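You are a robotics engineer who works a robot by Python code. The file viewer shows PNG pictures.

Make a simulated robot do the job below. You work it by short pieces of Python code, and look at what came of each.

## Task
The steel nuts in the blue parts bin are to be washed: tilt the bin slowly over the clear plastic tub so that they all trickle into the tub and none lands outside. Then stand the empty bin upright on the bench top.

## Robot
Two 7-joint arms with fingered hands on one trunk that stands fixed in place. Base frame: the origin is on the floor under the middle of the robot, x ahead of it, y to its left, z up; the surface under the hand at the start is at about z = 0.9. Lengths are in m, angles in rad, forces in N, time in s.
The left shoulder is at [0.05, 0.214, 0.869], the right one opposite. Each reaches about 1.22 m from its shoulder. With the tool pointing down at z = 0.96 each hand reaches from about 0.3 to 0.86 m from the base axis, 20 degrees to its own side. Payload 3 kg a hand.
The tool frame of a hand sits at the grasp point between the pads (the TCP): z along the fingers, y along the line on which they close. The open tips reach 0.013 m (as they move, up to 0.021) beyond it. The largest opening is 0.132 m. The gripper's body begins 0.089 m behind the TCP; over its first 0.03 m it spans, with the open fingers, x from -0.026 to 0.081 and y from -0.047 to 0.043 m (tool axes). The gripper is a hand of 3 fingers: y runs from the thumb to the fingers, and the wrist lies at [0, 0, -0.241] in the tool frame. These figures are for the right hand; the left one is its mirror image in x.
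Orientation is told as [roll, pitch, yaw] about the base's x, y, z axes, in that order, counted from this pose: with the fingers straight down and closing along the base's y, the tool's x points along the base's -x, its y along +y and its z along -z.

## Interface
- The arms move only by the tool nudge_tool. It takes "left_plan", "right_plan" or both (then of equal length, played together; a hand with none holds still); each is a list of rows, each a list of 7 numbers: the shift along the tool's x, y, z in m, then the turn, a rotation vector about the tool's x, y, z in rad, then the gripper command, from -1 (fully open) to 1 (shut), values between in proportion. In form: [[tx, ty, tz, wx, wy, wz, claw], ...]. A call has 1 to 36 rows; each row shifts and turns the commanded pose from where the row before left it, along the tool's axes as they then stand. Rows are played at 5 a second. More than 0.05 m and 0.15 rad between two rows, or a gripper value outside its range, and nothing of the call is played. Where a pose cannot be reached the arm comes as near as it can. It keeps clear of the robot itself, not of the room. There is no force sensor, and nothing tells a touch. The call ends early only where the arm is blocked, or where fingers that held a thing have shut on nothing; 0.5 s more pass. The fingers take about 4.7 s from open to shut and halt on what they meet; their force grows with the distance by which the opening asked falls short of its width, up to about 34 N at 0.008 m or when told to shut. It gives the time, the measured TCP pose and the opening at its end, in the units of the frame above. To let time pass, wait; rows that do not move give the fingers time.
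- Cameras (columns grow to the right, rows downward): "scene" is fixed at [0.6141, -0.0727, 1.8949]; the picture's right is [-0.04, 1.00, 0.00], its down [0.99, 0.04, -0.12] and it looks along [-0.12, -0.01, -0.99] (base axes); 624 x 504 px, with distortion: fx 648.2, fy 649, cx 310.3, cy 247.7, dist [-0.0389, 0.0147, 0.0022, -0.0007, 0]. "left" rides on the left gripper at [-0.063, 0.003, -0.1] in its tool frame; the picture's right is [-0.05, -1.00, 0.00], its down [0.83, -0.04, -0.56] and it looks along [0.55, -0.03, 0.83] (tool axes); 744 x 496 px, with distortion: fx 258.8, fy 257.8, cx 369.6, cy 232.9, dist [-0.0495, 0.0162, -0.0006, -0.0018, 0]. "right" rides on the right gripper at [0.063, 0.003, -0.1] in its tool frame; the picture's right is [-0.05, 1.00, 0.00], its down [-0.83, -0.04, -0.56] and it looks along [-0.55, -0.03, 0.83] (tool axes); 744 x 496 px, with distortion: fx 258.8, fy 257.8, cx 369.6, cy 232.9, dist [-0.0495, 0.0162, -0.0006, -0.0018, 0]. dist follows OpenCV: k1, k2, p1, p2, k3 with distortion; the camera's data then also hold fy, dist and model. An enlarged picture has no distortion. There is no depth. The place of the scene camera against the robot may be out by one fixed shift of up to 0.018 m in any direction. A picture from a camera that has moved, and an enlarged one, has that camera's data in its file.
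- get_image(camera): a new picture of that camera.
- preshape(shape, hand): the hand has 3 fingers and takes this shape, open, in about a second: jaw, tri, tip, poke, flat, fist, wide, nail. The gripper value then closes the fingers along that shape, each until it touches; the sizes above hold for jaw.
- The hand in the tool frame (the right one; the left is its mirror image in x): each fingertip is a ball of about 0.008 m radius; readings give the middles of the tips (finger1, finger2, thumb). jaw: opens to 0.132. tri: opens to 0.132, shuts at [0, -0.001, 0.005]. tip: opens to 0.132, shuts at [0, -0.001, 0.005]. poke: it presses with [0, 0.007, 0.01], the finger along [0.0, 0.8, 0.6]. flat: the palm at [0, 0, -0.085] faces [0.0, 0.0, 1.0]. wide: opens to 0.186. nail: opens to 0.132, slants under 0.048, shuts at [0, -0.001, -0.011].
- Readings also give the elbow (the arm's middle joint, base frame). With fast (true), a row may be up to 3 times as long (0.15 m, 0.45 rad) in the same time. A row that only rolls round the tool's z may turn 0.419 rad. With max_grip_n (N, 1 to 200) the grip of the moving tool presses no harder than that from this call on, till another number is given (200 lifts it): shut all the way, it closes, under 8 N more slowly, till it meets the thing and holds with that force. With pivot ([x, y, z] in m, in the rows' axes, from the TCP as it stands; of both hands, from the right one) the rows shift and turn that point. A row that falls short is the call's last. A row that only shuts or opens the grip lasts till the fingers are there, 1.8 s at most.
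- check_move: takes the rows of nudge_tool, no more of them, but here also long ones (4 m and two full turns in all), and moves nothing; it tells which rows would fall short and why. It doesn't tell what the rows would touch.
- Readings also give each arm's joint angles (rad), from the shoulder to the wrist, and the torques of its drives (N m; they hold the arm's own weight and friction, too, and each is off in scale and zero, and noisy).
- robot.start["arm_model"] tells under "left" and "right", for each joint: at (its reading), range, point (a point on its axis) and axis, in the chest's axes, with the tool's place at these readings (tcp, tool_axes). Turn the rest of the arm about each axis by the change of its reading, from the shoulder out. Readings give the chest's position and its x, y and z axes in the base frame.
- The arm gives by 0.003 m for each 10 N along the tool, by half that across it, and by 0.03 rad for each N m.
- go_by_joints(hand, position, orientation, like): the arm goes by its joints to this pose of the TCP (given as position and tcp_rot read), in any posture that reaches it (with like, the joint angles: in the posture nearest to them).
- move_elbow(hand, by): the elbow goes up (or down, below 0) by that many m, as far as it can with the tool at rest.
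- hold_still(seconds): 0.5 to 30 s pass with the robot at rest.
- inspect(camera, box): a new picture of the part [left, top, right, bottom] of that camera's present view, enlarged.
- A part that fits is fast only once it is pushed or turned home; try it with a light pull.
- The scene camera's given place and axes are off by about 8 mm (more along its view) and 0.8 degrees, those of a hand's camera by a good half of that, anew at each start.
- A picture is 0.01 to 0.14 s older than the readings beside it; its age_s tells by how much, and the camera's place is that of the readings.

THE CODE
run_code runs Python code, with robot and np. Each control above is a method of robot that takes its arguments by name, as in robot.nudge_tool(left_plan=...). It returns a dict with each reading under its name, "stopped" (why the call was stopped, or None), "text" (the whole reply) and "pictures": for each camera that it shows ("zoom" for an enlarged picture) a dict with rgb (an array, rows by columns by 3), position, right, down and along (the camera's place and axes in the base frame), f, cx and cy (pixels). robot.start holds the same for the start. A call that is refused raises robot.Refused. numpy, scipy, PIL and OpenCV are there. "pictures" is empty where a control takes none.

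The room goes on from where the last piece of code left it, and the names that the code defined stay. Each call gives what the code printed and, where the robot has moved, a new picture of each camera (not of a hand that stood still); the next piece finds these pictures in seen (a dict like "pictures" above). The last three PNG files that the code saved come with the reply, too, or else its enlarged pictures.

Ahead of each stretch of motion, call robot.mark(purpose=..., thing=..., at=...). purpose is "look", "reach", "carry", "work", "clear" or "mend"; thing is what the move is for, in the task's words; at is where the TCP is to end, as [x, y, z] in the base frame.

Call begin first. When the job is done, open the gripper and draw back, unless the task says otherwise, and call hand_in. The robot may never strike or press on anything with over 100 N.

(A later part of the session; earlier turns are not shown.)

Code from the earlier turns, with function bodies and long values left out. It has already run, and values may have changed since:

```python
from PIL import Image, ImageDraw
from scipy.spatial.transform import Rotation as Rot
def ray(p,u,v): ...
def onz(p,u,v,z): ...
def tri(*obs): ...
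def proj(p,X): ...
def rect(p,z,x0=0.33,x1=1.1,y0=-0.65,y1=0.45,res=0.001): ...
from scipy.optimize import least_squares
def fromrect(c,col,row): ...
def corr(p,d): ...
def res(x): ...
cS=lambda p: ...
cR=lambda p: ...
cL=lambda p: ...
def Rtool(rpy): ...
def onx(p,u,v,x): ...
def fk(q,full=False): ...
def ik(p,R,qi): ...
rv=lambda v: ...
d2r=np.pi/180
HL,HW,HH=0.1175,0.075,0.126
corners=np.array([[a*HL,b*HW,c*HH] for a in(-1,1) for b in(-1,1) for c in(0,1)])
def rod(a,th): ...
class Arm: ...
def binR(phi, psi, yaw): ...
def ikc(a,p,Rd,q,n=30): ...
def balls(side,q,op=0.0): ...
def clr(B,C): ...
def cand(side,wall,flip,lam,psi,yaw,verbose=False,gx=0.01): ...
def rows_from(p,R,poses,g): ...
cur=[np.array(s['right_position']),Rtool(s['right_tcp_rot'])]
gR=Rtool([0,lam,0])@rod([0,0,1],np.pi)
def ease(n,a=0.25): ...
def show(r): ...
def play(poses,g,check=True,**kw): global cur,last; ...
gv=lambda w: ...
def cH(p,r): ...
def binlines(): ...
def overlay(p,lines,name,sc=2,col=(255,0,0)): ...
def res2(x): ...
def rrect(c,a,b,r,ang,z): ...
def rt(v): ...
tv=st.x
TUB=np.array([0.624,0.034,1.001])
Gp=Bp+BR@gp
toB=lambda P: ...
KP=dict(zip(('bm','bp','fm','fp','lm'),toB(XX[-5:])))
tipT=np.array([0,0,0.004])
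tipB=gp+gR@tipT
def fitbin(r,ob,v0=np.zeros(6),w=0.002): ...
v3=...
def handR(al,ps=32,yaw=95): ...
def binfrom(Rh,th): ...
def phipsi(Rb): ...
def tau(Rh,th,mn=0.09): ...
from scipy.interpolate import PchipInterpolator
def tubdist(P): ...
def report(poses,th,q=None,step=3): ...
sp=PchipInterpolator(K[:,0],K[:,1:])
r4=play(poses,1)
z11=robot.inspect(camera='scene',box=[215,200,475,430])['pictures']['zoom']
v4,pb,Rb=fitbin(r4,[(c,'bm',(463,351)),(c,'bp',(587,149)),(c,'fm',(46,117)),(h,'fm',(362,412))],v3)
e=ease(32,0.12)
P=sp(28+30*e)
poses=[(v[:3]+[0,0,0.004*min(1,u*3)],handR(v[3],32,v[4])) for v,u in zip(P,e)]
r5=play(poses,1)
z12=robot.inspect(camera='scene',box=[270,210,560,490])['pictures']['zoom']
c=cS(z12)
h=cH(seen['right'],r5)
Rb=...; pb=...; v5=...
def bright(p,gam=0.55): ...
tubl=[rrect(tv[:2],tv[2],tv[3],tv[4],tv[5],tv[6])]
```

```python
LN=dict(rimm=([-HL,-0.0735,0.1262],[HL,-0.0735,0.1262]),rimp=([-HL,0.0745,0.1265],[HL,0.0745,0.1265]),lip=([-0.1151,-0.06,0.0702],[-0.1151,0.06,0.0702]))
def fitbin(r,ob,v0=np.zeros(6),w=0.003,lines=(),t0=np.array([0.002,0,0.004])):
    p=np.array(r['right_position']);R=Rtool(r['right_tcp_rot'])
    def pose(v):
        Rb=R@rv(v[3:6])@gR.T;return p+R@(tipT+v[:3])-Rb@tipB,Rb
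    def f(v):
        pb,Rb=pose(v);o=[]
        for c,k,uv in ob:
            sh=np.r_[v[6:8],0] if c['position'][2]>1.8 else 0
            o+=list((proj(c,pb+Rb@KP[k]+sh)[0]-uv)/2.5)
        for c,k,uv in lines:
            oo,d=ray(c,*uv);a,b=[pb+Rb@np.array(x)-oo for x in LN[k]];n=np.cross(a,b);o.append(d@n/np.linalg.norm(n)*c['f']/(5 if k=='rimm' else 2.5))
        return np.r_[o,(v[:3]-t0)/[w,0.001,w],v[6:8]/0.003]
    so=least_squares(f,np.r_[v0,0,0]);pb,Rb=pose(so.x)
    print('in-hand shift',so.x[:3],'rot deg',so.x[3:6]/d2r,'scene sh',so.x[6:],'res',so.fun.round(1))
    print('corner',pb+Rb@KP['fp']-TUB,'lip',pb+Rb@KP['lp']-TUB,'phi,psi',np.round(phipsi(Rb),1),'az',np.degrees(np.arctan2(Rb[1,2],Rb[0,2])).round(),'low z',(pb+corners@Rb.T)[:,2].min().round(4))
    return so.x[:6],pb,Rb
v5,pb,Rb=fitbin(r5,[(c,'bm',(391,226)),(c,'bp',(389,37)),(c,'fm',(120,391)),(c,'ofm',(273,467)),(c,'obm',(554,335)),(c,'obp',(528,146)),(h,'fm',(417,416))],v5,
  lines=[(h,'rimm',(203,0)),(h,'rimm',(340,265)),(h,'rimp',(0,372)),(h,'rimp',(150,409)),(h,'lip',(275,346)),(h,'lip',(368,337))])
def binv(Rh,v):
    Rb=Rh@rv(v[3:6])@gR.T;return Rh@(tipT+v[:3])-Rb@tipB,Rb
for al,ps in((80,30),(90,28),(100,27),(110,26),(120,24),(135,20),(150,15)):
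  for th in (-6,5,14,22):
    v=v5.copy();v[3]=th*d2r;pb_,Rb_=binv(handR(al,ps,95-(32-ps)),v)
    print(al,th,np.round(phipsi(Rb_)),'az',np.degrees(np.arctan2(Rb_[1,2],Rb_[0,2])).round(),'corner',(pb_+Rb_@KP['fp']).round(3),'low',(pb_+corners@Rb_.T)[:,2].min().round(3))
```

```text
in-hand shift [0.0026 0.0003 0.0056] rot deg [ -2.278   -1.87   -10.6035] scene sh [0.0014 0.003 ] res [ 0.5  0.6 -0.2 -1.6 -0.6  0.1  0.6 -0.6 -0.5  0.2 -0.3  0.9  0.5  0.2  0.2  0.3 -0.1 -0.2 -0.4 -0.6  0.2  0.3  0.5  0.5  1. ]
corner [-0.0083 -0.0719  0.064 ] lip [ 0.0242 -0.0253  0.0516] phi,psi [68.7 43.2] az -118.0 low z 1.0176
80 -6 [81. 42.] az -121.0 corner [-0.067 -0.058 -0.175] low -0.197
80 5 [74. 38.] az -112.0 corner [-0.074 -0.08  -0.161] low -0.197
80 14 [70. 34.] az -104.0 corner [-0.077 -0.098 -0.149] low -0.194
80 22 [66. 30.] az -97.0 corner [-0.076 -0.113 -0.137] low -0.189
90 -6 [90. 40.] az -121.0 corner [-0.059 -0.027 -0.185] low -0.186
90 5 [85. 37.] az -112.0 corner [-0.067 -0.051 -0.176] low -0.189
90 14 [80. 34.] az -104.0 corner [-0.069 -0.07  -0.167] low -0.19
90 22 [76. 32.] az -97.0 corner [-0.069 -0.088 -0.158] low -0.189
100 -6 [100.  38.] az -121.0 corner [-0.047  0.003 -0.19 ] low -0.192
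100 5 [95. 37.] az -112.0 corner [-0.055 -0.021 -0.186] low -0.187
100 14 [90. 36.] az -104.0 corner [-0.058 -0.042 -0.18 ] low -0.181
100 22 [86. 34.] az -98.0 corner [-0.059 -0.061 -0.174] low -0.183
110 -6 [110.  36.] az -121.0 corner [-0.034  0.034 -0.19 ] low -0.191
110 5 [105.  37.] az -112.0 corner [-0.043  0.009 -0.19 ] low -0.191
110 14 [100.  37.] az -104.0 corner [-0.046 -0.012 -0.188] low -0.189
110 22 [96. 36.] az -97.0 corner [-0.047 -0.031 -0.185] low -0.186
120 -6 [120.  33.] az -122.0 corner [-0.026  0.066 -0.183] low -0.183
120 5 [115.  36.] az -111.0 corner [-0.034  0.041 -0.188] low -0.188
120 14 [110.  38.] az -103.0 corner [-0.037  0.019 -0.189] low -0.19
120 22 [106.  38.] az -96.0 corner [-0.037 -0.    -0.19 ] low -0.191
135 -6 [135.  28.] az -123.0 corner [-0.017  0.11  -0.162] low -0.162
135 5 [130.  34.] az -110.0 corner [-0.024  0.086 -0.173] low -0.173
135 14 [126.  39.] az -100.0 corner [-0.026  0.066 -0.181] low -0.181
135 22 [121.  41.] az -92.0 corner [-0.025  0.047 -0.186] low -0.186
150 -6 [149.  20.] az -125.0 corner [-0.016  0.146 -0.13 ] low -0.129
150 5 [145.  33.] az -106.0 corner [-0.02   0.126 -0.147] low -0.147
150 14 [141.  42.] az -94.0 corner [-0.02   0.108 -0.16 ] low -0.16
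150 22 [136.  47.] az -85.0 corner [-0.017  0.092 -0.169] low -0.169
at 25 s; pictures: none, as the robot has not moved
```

```python
A=np.r_[cur[0],70,32,95];M=np.r_[0.682,0.058,1.212,85,29,92];B=np.r_[0.670,0.058,1.202,100,27,90]
sp2=PchipInterpolator([0,.5,1],np.array([A,M,B]));poses=[(v[:3],handR(*v[3:])) for v in sp2(ease(24,0.15))]
robot.mark(purpose='work',thing='blue parts bin',at=[float(v) for v in poses[-1][0]])
r6=play(poses,1)
z13=robot.inspect(camera='scene',box=[270,210,560,490])['pictures']['zoom']
Image.fromarray(z13['rgb']).save('z.png');Image.fromarray(bright(seen['right'])['rgb']).save('b.png')
```

```text
rows 24 max step 0.0016 0.026
every row is in reach
stopped None
clock 30.4
right_position [0.669, 0.0577, 1.2029]
right_tcp_rot [1.532, 1.105, -0.604]
right_gripper_width 0.0015
right_fingertips [[0.0123, 0.0046, 0.0047], [-0.0118, 0.0117, 0.0045], [0.0, -0.0062, 0.0022]]
right_joint angles [-0.358, 0.066, 0.6, 0.482, 1.051, 0.138, -1.286]
right_joint torques [0.48, -17.82, -4.67, -2.47, 0.87, 3.43, 0.08]
err [-0.001  -0.0003  0.0009] [-0.0051  0.001  -0.0035]
at 30 s; pictures: scene, right, z.png, b.png
```

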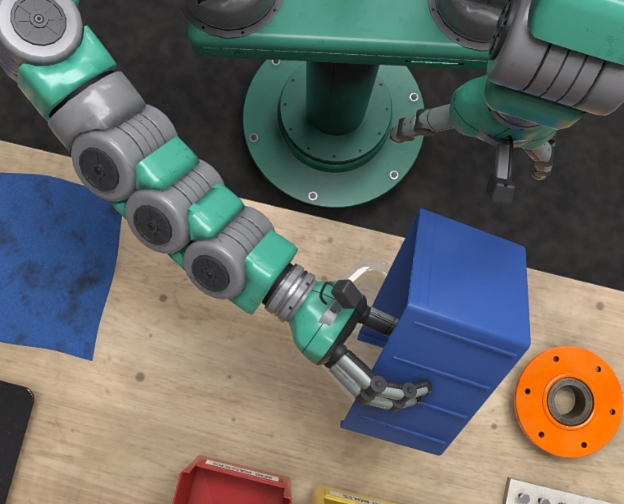

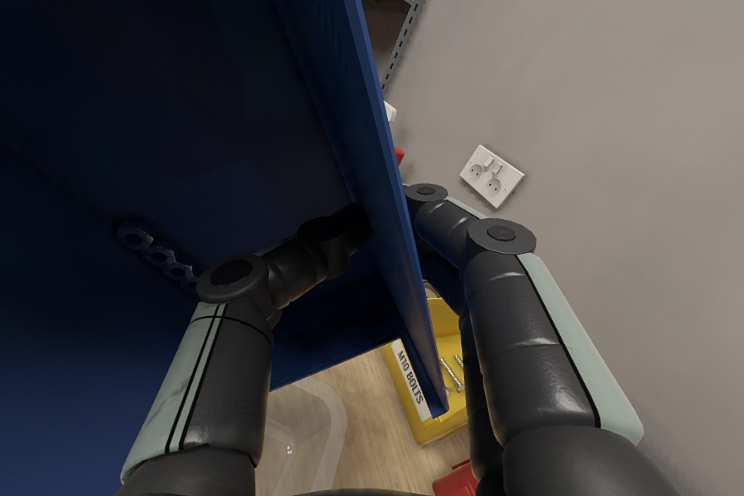

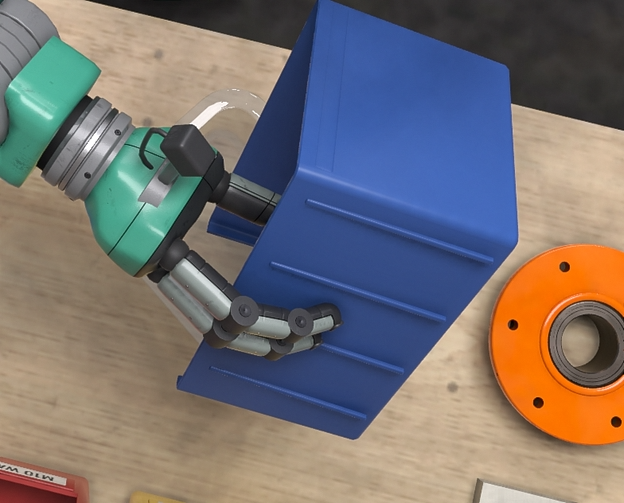

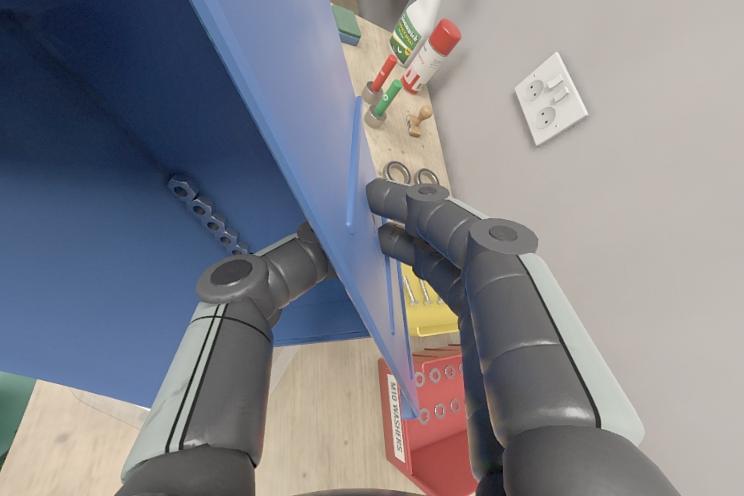

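```python
c=cS(z13);h=cH(seen['right'],r6)
v6,pb,Rb=fitbin(r6,[(c,'bm',(299,168)),(cS(seen['scene']),'bp',(421,209)),(c,'fm',(177,389)),(c,'fp',(207,232)),(c,'ofm',(356,438)),(c,'obm',(518,243)),(c,'obp',(509,67)),(h,'fm',(448,409))],v5,
  lines=[(h,'rimm',(352,0)),(h,'rimm',(415,260)),(h,'lip',(272,389)),(h,'lip',(398,338))])
overlay(bright(h),[pb+L@Rb.T for L in binlines()]+tubl,'ov.png')
overlay(c,[pb+L@Rb.T for L in binlines()]+tubl,'ov2.png')
```

```text
in-hand shift [ 0.0001 -0.0007  0.0058] rot deg [ 13.5324  -3.4162 -15.8024] scene sh [0.0015 0.0062] res [-0.6  0.  -0.3 -0.6 -0.5  0.7  0.4 -3.2  0.5  1.1  0.1 -0.5 -0.6  1.5  1.3 -0.6  0.2 -0.1 -0.  -0.6 -0.6 -0.7  0.6  0.5  2.1]
corner [-0.0005 -0.0292  0.0185] lip [0.0214 0.0242 0.0247] phi,psi [87.7 40.6] az -105.0 low z 1.013
at 30 s; pictures: ov.png, ov2.png
```

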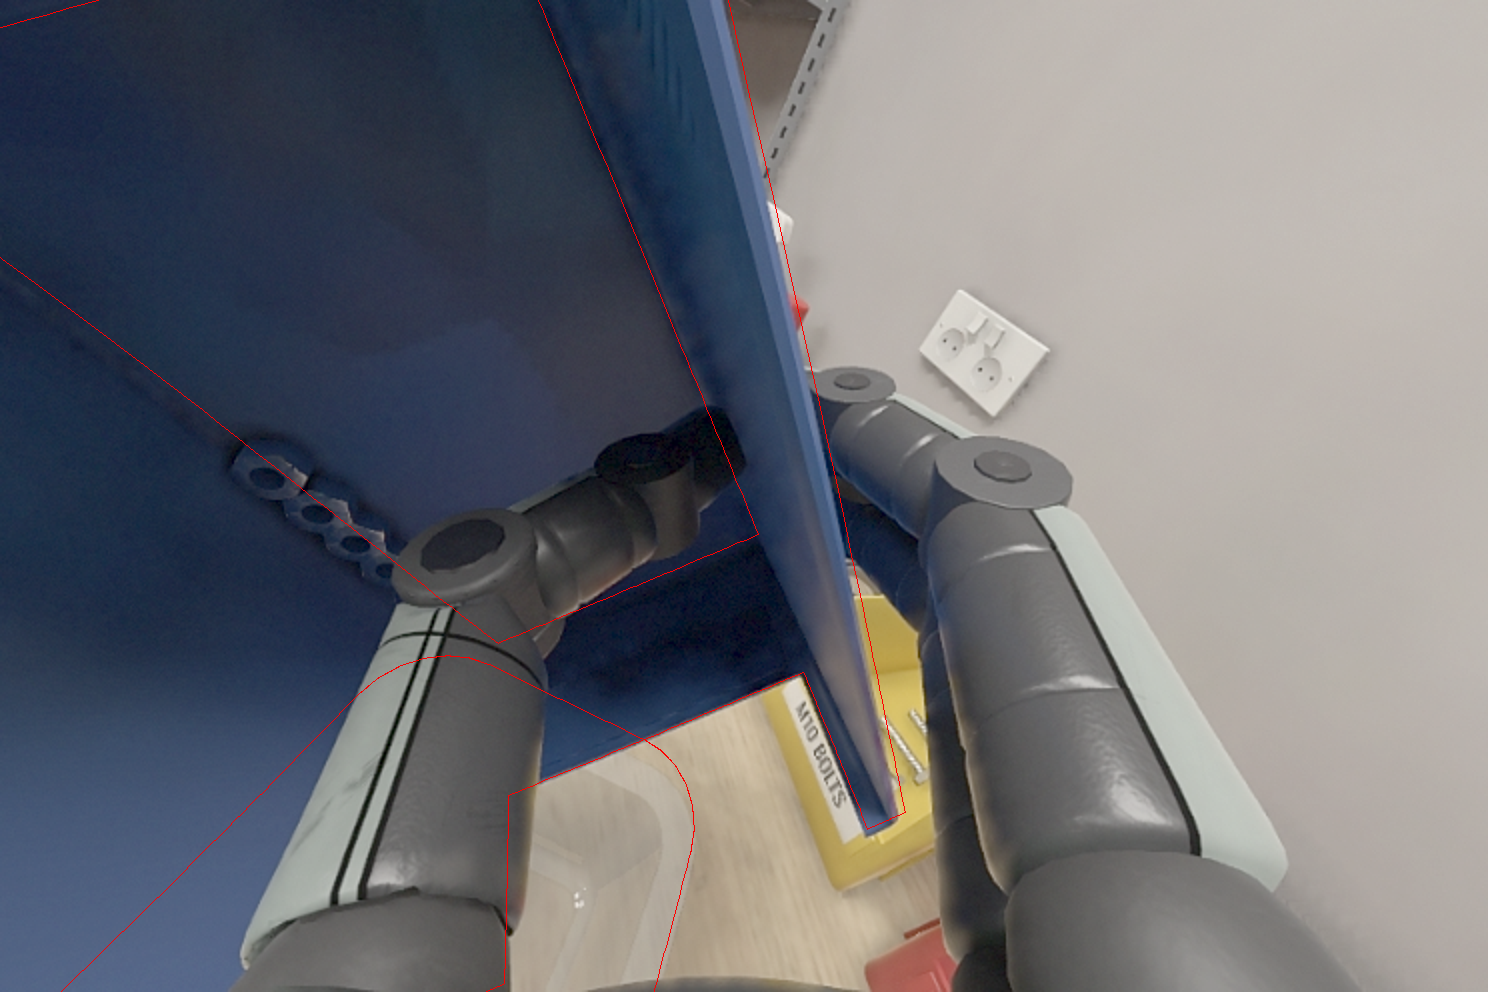

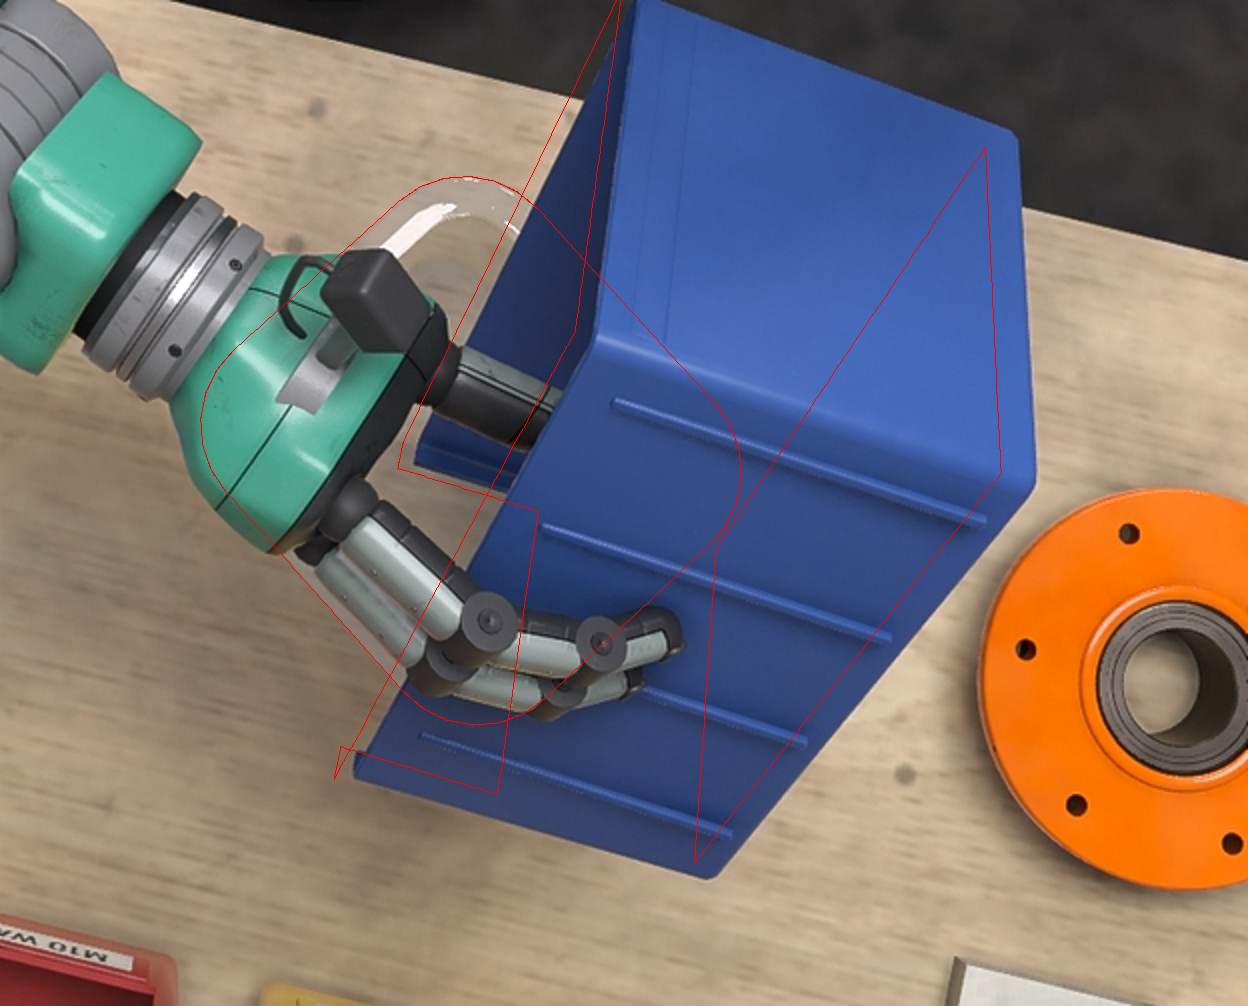

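```python
def pourpath(v0,v1,dang,n,tgt,zc=0.014,fast=3.0,a=0.15,dyaw=0,R0_=None,p0=None):
    p0=cur[0] if p0 is None else p0;R0_=cur[1] if R0_ is None else R0_
    pb,Rb=binv(R0_,v0);u=Rb[:,2]*[1,1,0];u/=np.linalg.norm(u);ax=np.cross([0,0,1],u)
    c0=p0+pb+Rb@KP['fp']-TUB;z0=p0[2]+(pb+corners@Rb.T)[:,2].min()-TUB[2];out=[]
    for e in ease(n,a):
        R=rod([0,0,1],dyaw*d2r*e)@rod(ax,dang*d2r*e)@R0_;pb,Rb=binv(R,v0+(v1-v0)*e);w=min(1,e*fast);w=1-(1-w)**2
        p=TUB+c0+(np.r_[tgt,0]-c0)*w-(pb+Rb@KP['fp']);p[2]=TUB[2]+z0+(zc-z0)*w-(pb+corners@Rb.T)[:,2].min();out.append((p,R))
    print('end',p,np.round(phipsi(Rb)),'wrist',p-0.241*R[:,2])
    return out
v1=v6.copy();v1[3]=20*d2r
poses=pourpath(v6,v1,22,26,[-0.014,-0.010])
ext=pourpath(v1,v1,35,7,[-0.014,-0.010],R0_=poses[-1][1],p0=poses[-1][0])
print(r6['right_elbow'],robot.check_move(right_plan=rows_from(*cur,poses+ext,1))['text'])
robot.mark(purpose='work',thing='blue parts bin',at=[float(v) for v in poses[-1][0]])
r7=play(poses,1);print(r7['right_elbow'])
z14=robot.inspect(camera='scene',box=[240,180,560,490])['pictures']['zoom']
```

```text
end [0.6366 0.0204 1.2097] [106.  41.] wrist [ 0.5115 -0.168   1.1263]
end [ 0.6181 -0.0894  1.1741] [141.  41.] wrist [ 0.5072 -0.1937  0.9873]
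[0.3378, -0.3451, 1.2765] every row is in reach
right fingertips at the last pose, as now bent (base frame): [[0.616, -0.097, 1.186], [0.633, -0.088, 1.17], [0.613, -0.084, 1.176]]
rows 26 max step 0.0038 0.017
every row is in reach
stopped None
clock 35.7
right_position [0.635, 0.0206, 1.2105]
right_tcp_rot [2.394, 1.085, 0.174]
right_gripper_width 0.001
right_fingertips [[0.0123, 0.0046, 0.0047], [-0.0118, 0.0117, 0.0045], [0.0, -0.0062, 0.0022]]
right_joint angles [-0.047, 0.134, 0.496, 0.576, 1.573, 0.346, -1.798]
right_joint torques [1.08, -16.95, -0.48, 0.04, 0.38, 3.81, 0.15]
err [-0.0016  0.0002  0.0008] [-0.0031  0.0024 -0.0014]
[0.3462, -0.3657, 1.2406]
at 36 s; pictures: scene, right, 046_zoom.png
```

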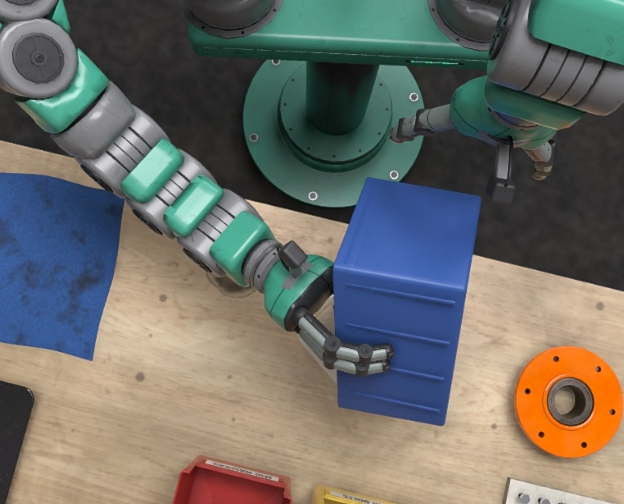

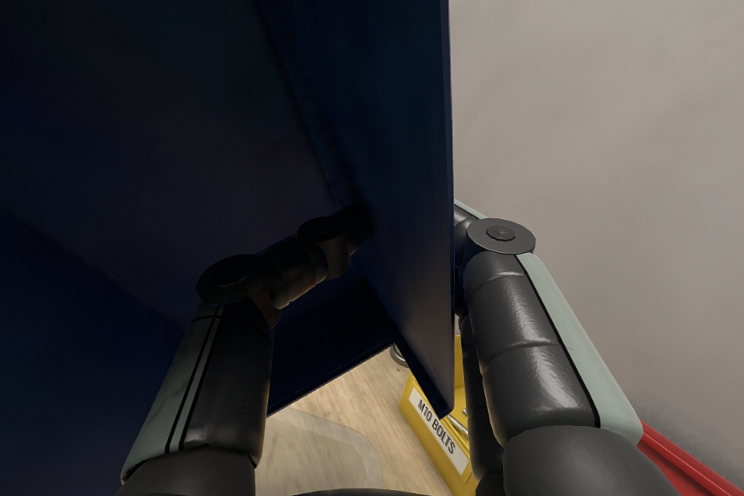

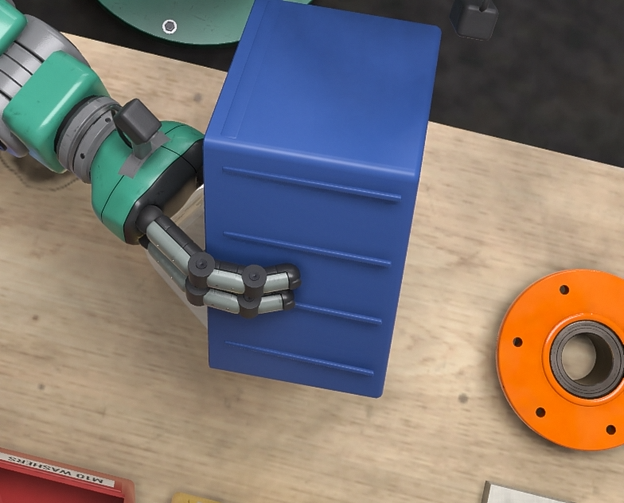

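```python
c=cS(z14);h=cH(seen['right'],r7)
v7,pb,Rb=fitbin(r7,[(c,'bm',(204,142)),(cS(seen['scene']),'bp',(367,178)),(c,'fm',(209,367)),(c,'ofm',(381,397)),(c,'obm',(418,175)),(c,'obp',(440,26)),(h,'fm',(453,410))],v6,
  lines=[(h,'rimm',(444,0)),(h,'rimm',(450,200)),(h,'lip',(268,416)),(h,'lip',(392,345))])
overlay(bright(h,0.4),[pb+L@Rb.T for L in binlines()]+tubl,'ov.png')
```

```text
in-hand shift [-0.0021 -0.0026  0.0055] rot deg [ 23.0141  -5.2948 -14.4681] scene sh [-0.0008  0.0045] res [-0.7 -0.9  0.2 -0.7  0.2 -0.5 -0.3 -0.6 -0.5  0.8  0.5  1.6  1.  -1.3 -0.8 -0.8  0.2 -0.2 -1.4 -2.6  0.5 -0.3  1.5]
corner [-0.0235 -0.0189  0.0148] lip [-0.0088  0.033   0.0363] phi,psi [103.5  39.4] az -98.0 low z 1.0149
at 36 s; pictures: ov.png
```

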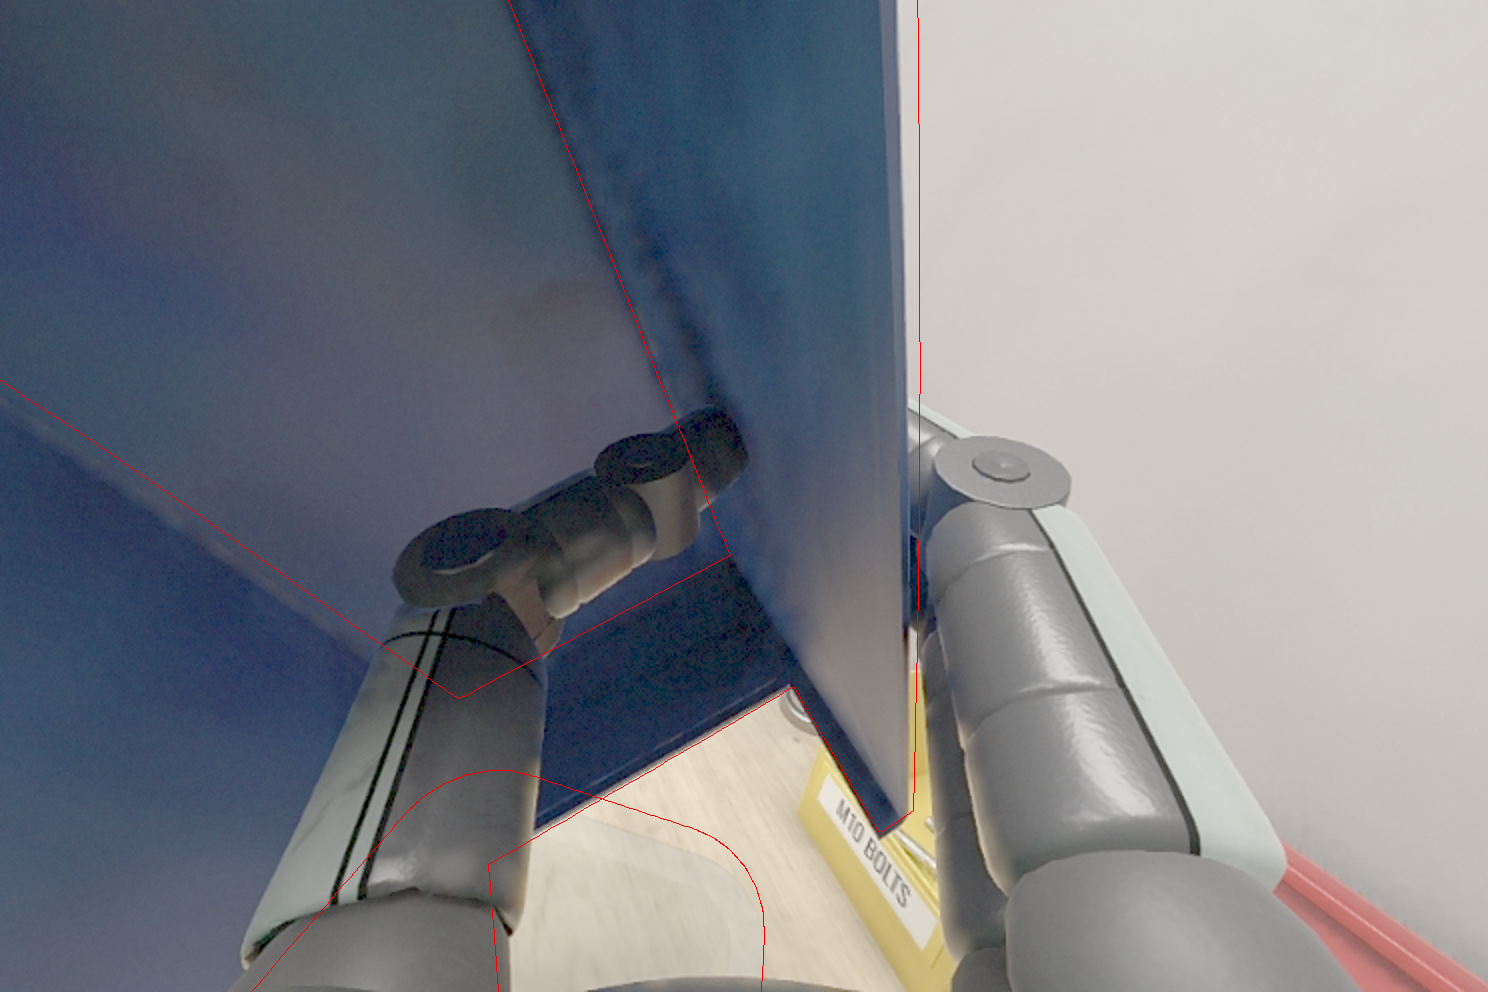

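```python
def dense(L,k=8): return np.array([a+(b-a)*t for a,b in zip(L[:-1],L[1:]) for t in np.arange(k)/k])
ring=np.vstack([dense(rrect(tv[:2],tv[2]-d,tv[3]-d,tv[4]-d,tv[5],tv[6]),20) for d in(0,0.012)])
def ringclr(p,R,v):
    pb,Rb=binv(R,v);q=np.abs((ring-p-pb)@Rb-[0,0,HH/2])-[HL,HW,HH/2]
    return (np.linalg.norm(np.maximum(q,0),axis=1)+np.minimum(q.max(1),0)).min()
poses=pourpath(v7,v7,20,32,[-0.007,-0.012],zc=-0.003,fast=2.0,a=0.1)
print(np.round([ringclr(p,R,v7) for p,R in poses],3))
assert min(ringclr(p,R,v7) for p,R in poses)>0.015
robot.mark(purpose='work',thing='steel nuts from the blue parts bin into the clear plastic tub',at=[float(v) for v in poses[-1][0]])
r8=play(poses,1);print(r8['right_elbow'])
z15=robot.inspect(camera='scene',box=[200,150,520,460])['pictures']['zoom']
```

```text
end [ 0.6416 -0.0396  1.1848] [124.  40.] wrist [ 0.5222 -0.1875  1.0366]
[0.037 0.037 0.036 0.036 0.036 0.035 0.035 0.035 0.035 0.035 0.035 0.036 0.036 0.037 0.038 0.039 0.038 0.038 0.038 0.038 0.037 0.037 0.037 0.036 0.036 0.036
 0.035 0.035 0.035 0.034 0.034 0.034]
rows 32 max step 0.0028 0.012
every row is in reach
stopped None
clock 42.9
right_position [0.6394, -0.0387, 1.1844]
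right_tcp_rot [2.935, 0.894, 0.631]
right_gripper_width 0.0011
right_fingertips [[0.0123, 0.0046, 0.0047], [-0.0121, 0.0102, 0.0049], [0.0, -0.0062, 0.0022]]
right_joint angles [0.014, 0.227, 0.494, 0.578, 1.499, 0.504, -1.815]
right_joint torques [0.76, -16.59, -0.75, 1.45, 0.04, 3.12, 0.06]
err [-0.0022  0.0009 -0.0004] [-0.0049 -0.0022 -0.002 ]
[0.3853, -0.384, 1.154]
at 43 s; pictures: scene, right, 050_zoom.png
```

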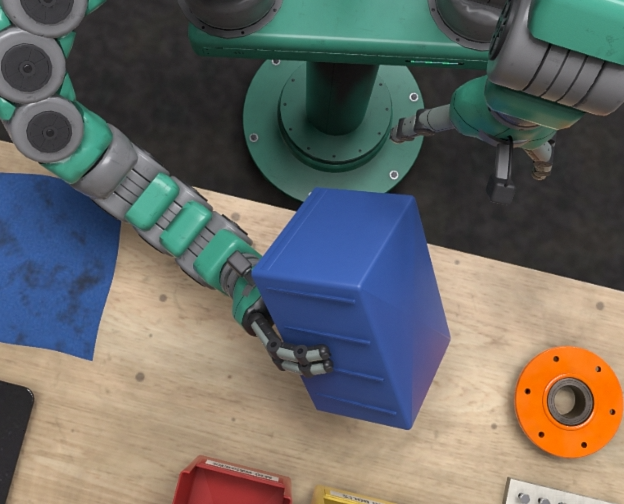

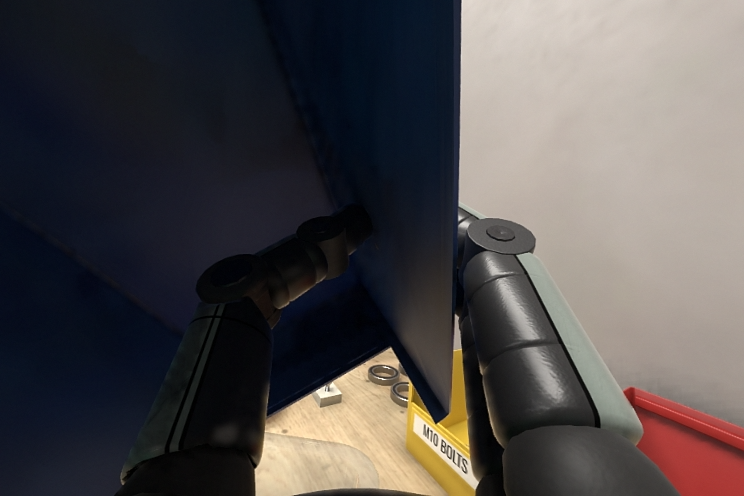

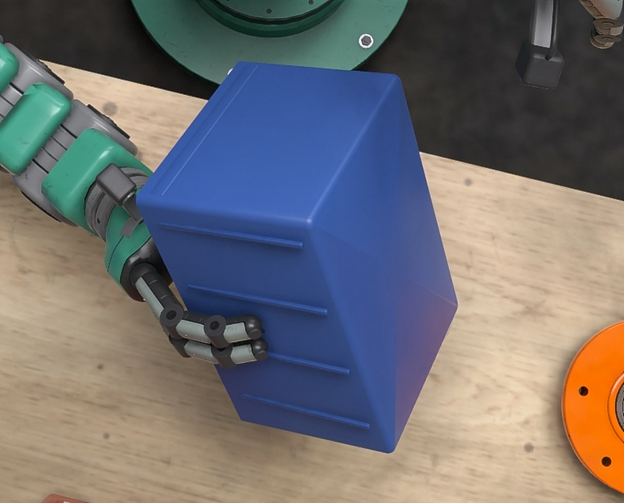

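```python
c=cS(z15);h=cH(seen['right'],r8)
v8,pb,Rb=fitbin(r8,[(c,'bm',(137,200)),(c,'bp',(238,63)),(c,'fm',(240,420)),(c,'ofm',(391,452)),(c,'obm',(310,222)),(c,'obp',(398,76)),(c,'ofp',(457,305)),(h,'fm',(451,415))],v7,
  lines=[(h,'rimm',(457,0)),(h,'rimm',(455,200)),(h,'lip',(268,416)),(h,'lip',(390,347))])
a=robot.inspect(camera='left',box=[360,0,500,70])['pictures']['zoom'];Image.fromarray(a['rgb']).save('l.png')
a=robot.inspect(camera='right',box=[80,300,400,496])['pictures']['zoom'];Image.fromarray(bright(a,0.45)['rgb']).save('b.png')
```

```text
in-hand shift [-0.0028 -0.0018  0.0043] rot deg [ 24.0313  -6.2341 -12.7573] scene sh [0.0003 0.0034] res [-1.  -0.7  0.8 -1.   0.3 -0.2 -0.4 -0.4  0.2  0.5  0.1  1.1 -0.6  0.5 -0.2 -1.1 -0.9 -0.8  0.3 -0.2 -1.6 -1.8  0.1  0.1  1.1]
corner [-0.0148 -0.0158 -0.0041] lip [-0.0016  0.0264  0.0335] phi,psi [122.6  37.9] az -98.0 low z 0.9964
at 43 s; pictures: l.png, b.png
```

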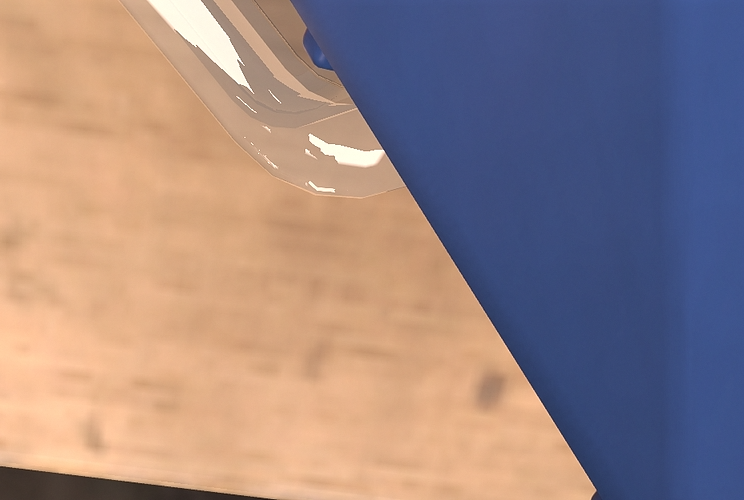

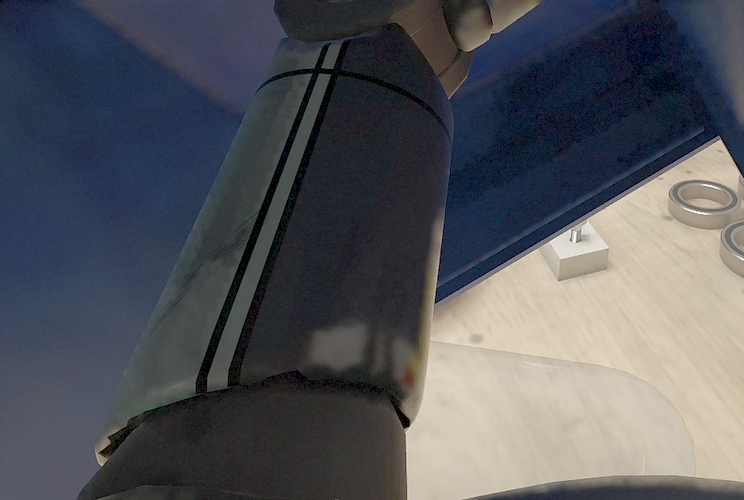

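```python
poses=pourpath(v8,v8,15,18,[-0.008,-0.008],zc=0.014,fast=1.0,a=0.15)
poses+= [poses[-1]]*2
robot.mark(purpose='work',thing='steel nuts from the blue parts bin into the clear plastic tub',at=[float(v) for v in poses[-1][0]])
r9=play(poses,1);print(r9['right_elbow'])
z16=robot.inspect(camera='scene',box=[180,150,500,460])['pictures']['zoom']
a=robot.inspect(camera='left',box=[360,0,500,70])
```

```text
end [ 0.6405 -0.078   1.1821] [138.  38.] wrist [ 0.527  -0.1824  0.9968]
rows 20 max step 0.003 0.017
every row is in reach
stopped None
clock 47.0
right_position [0.6375, -0.077, 1.182]
right_tcp_rot [-3.101, 0.695, 0.812]
right_gripper_width 0.0011
right_fingertips [[0.0123, 0.0046, 0.0047], [-0.0121, 0.0102, 0.0049], [0.0, -0.0062, 0.0022]]
right_joint angles [-0.024, 0.274, 0.515, 0.571, 1.48, 0.602, -1.773]
right_joint torques [0.23, -17.23, -1.26, 1.8, -0.2, 2.59, -0.07]
err [-0.003   0.001  -0.0001] [-0.0036 -0.001   0.0007]
[0.407, -0.3786, 1.106]
at 47 s; pictures: scene, right, 056_zoom.png, 057_zoom.png
```

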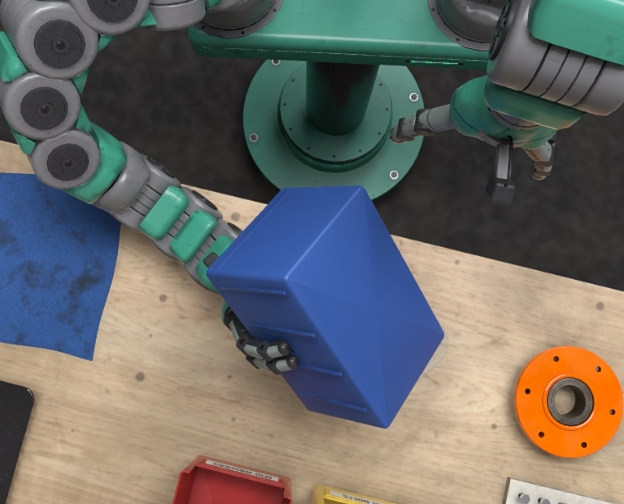

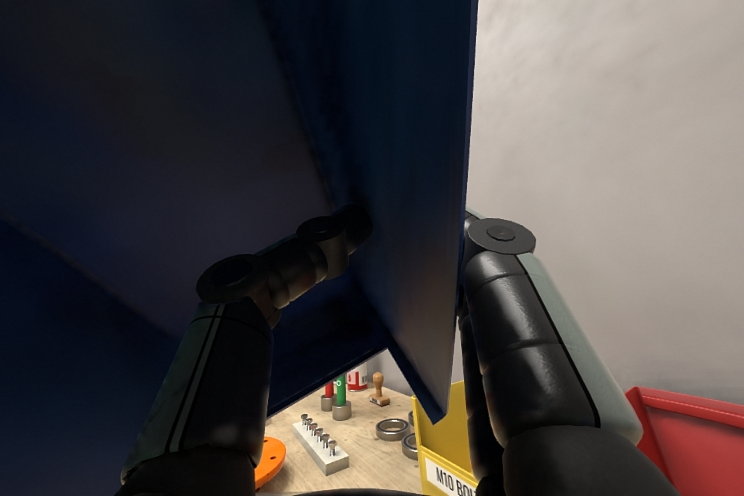

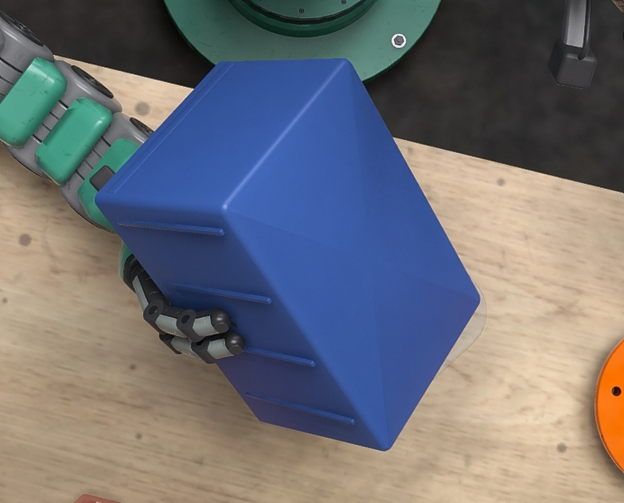

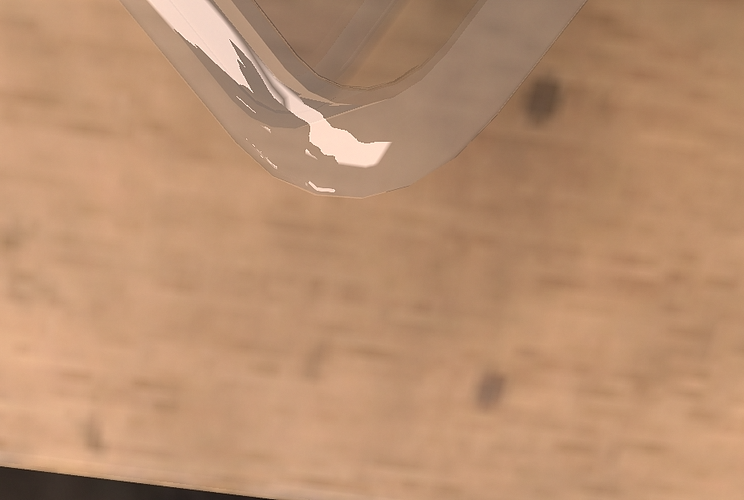

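```python
so=least_squares(lambda v:Rot.from_matrix(handR(*v)@cur[1].T).as_rotvec(),[150,15,80]);print(so.x,so.cost)
# t, x,y,z, al,ps,yaw, roll
K=np.array([[0,*cur[0],*so.x,0],[7,0.640,-0.020,1.218,125,18,82,0],[13,0.650,0.000,1.225,97,27,85,0],[19,0.648,-0.025,1.236,68,32,76,0],
 [26,0.625,-0.105,1.222,36,32,52,3],[32,0.602,-0.200,1.175,16,32,24,9],[37,0.593,-0.258,1.115,6,32,5,14],[43,Gp[0],Gp[1],Gp[2]+0.045,0,32,-1.776,17]])
sp3=PchipInterpolator(K[:,0],K[:,1:])
mk=lambda v:(v[:3],binR(v[3]*d2r,-v[4]*d2r,v[5]*d2r)@rod([1,0,0],v[6]*d2r)@gR)
P=sp3(43*ease(36,0.12));back=[mk(v) for v in P]
for name,th in (('early',np.interp(P[:,3],[60,110],[-22,23])),('late',np.interp(P[:,3],[0,30,90],[-12,-8,24]))):
    print(name);report(back,th)
A=np.array(rows_from(*cur,back,1));print(np.linalg.norm(A[:,:3],axis=1).round(3),np.linalg.norm(A[:,3:6],axis=1).round(3))
print(robot.check_move(right_plan=A.tolist())['text'])
```

```text
[152.1988  -4.2299  37.0244] 1.5381731114142531e-24
early
0 [ 0.64  -0.076  1.183] [146.  29.] ctr [ 0.58 -0.04] corner [-0.04   0.008  0.035] tub 0.035 L 0.07 0.19 [-0.26  0.36  0.51  0.49  1.61  0.67 -1.71] 0.0
3 [ 0.64  -0.052  1.199] [137.  27.] ctr [ 0.58 -0.02] corner [-0.054  0.001  0.036] tub 0.036 L 0.05 0.18 [-0.18  0.33  0.47  0.5   1.55  0.61 -1.67] 0.0
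6 [ 0.64  -0.022  1.217] [118.  26.] ctr [0.58 0.  ] corner [-0.059 -0.026  0.037] tub 0.036 L 0.02 0.15 [-0.09  0.28  0.4   0.5   1.51  0.5  -1.67] 0.0
9 [ 0.647 -0.004  1.222] [100.  24.] ctr [0.59 0.02] corner [-0.062 -0.054  0.044] tub 0.043 L -0.01 0.13 [-0.07  0.22  0.38  0.53  1.65  0.37 -1.86] 0.0
12 [ 0.65  -0.003  1.228] [87. 28.] ctr [0.6  0.03] corner [-0.071 -0.058  0.056] tub 0.048 L 0.0 0.11 [-0.07  0.16  0.3   0.55  1.84  0.25 -1.89] 0.0
15 [ 0.648 -0.024  1.236] [77. 38.] ctr [0.62 0.02] corner [-0.082 -0.079  0.067] tub 0.037 L 0.02 0.1 [-0.17  0.11  0.27  0.53  2.01  0.08 -1.86] 0.0
18 [ 0.638 -0.063  1.231] [63. 47.] ctr [ 0.61 -0.02] corner [-0.125 -0.119  0.088] tub 0.028 L 0.05 0.12 [-0.31  0.09  0.26  0.49  2.29 -0.1  -1.92] 0.0
21 [ 0.621 -0.118  1.218] [45. 53.] ctr [ 0.59 -0.07] corner [-0.18  -0.146  0.125] tub 0.066 L 0.09 0.14 [-0.33  0.11  0.22  0.43  2.52 -0.25 -1.9 ] 0.0
24 [ 0.605 -0.185  1.185] [29. 58.] ctr [ 0.57 -0.13] corner [-0.204 -0.154  0.145] tub 0.069 L 0.13 0.2 [-0.25  0.15  0.21  0.4   2.69 -0.35 -1.81] 0.0
27 [ 0.595 -0.242  1.141] [16. 63.] ctr [ 0.58 -0.18] corner [-0.19  -0.157  0.144] tub 0.055 L 0.16 0.23 [-0.16  0.18  0.24  0.38  2.81 -0.38 -1.71] 0.0
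30 [ 0.593 -0.264  1.082] [ 9. 70.] ctr [ 0.58 -0.19] corner [-0.17  -0.157  0.113] tub 0.051 L 0.19 0.23 [-0.13  0.21  0.28  0.39  2.86 -0.37 -1.65] 0.0
33 [ 0.593 -0.269  1.024] [ 5. 81.] ctr [ 0.59 -0.2 ] corner [-0.16  -0.157  0.068] tub 0.054 L 0.22 0.23 [-0.13  0.24  0.32  0.4   2.86 -0.35 -1.65] 0.0
35 [ 0.593 -0.269  1.011] [ 5. 84.] ctr [ 0.59 -0.2 ] corner [-0.16  -0.157  0.057] tub 0.054 L 0.23 0.23 [-0.13  0.24  0.33  0.4   2.86 -0.34 -1.65] 0.0
late
0 [ 0.64  -0.076  1.183] [146.  30.] ctr [ 0.58 -0.04] corner [-0.04   0.006  0.033] tub 0.034 L 0.07 0.19 [-0.26  0.36  0.51  0.49  1.61  0.67 -1.71] 0.0
3 [ 0.64  -0.052  1.199] [136.  27.] ctr [ 0.58 -0.02] corner [-0.054 -0.002  0.035] tub 0.035 L 0.05 0.18 [-0.18  0.33  0.47  0.5   1.55  0.61 -1.67] 0.0
6 [ 0.64  -0.022  1.217] [118.  26.] ctr [0.58 0.  ] corner [-0.059 -0.029  0.036] tub 0.036 L 0.02 0.15 [-0.09  0.28  0.4   0.5   1.51  0.5  -1.67] 0.0
9 [ 0.647 -0.004  1.222] [99. 24.] ctr [0.59 0.02] corner [-0.062 -0.061  0.045] tub 0.044 L -0.01 0.13 [-0.07  0.22  0.38  0.53  1.65  0.37 -1.86] 0.0
12 [ 0.65  -0.003  1.228] [79. 22.] ctr [0.59 0.01] corner [-0.082 -0.103  0.076] tub 0.051 L 0.0 0.11 [-0.07  0.16  0.3   0.55  1.84  0.25 -1.89] 0.0
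15 [ 0.648 -0.024  1.236] [63. 24.] ctr [0.59 0.  ] corner [-0.115 -0.121  0.11 ] tub 0.052 L 0.0 0.1 [-0.17  0.11  0.27  0.53  2.01  0.08 -1.86] 0.0
18 [ 0.638 -0.063  1.231] [48. 29.] ctr [ 0.59 -0.03] corner [-0.158 -0.138  0.139] tub 0.06 L 0.02 0.12 [-0.31  0.09  0.26  0.49  2.29 -0.1  -1.92] 0.0
21 [ 0.621 -0.118  1.218] [34. 37.] ctr [ 0.58 -0.07] corner [-0.194 -0.148  0.162] tub 0.093 L 0.07 0.14 [-0.33  0.11  0.22  0.43  2.52 -0.25 -1.9 ] 0.0
24 [ 0.605 -0.185  1.185] [20. 37.] ctr [ 0.57 -0.13] corner [-0.207 -0.153  0.178] tub 0.094 L 0.12 0.2 [-0.25  0.15  0.21  0.4   2.69 -0.35 -1.81] 0.0
27 [ 0.595 -0.242  1.141] [ 9. 24.] ctr [ 0.58 -0.17] corner [-0.187 -0.16   0.173] tub 0.073 L 0.15 0.23 [-0.16  0.18  0.24  0.38  2.81 -0.38 -1.71] 0.0
30 [ 0.593 -0.264  1.082] [  4. -35.] ctr [ 0.58 -0.19] corner [-0.165 -0.163  0.139] tub 0.046 L 0.18 0.23 [-0.13  0.21  0.28  0.39  2.86 -0.37 -1.65] 0.0
33 [ 0.593 -0.269  1.024] [  5. -81.] ctr [ 0.59 -0.2 ] corner [-0.155 -0.164  0.093] tub 0.044 L 0.21 0.23 [-0.13  0.24  0.32  0.4   2.86 -0.35 -1.65] 0.0
35 [ 0.593 -0.269  1.011] [  5. -85.] ctr [ 0.59 -0.2 ] corner [-0.154 -0.164  0.081] tub 0.044 L 0.22 0.23 [-0.13  0.24  0.33  0.4   2.86 -0.34 -1.65] 0.0
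[0.002 0.006 0.01  0.013 0.014 0.012 0.009 0.007 0.007 0.006 0.004 0.002 0.004 0.006 0.008 0.008 0.01  0.014 0.017 0.019 0.02  0.02  0.024 0.026 0.026 0.024
 0.024 0.024 0.022 0.02  0.022 0.024 0.02  0.015 0.009 0.003] [0.012 0.037 0.063 0.09  0.11  0.107 0.11  0.12  0.122 0.122 0.122 0.12  0.126 0.132 0.132 0.127 0.126 0.135 0.141 0.142 0.138 0.135 0.143 0.145 0.139 0.125
 0.124 0.117 0.093 0.062 0.054 0.045 0.028 0.014 0.006 0.002]
every row is in reach
right fingertips at the last pose, as now bent (base frame): [[0.602, -0.272, 1.002], [0.578, -0.277, 1.006], [0.591, -0.263, 1.011]]
at 47 s; pictures: scene
```

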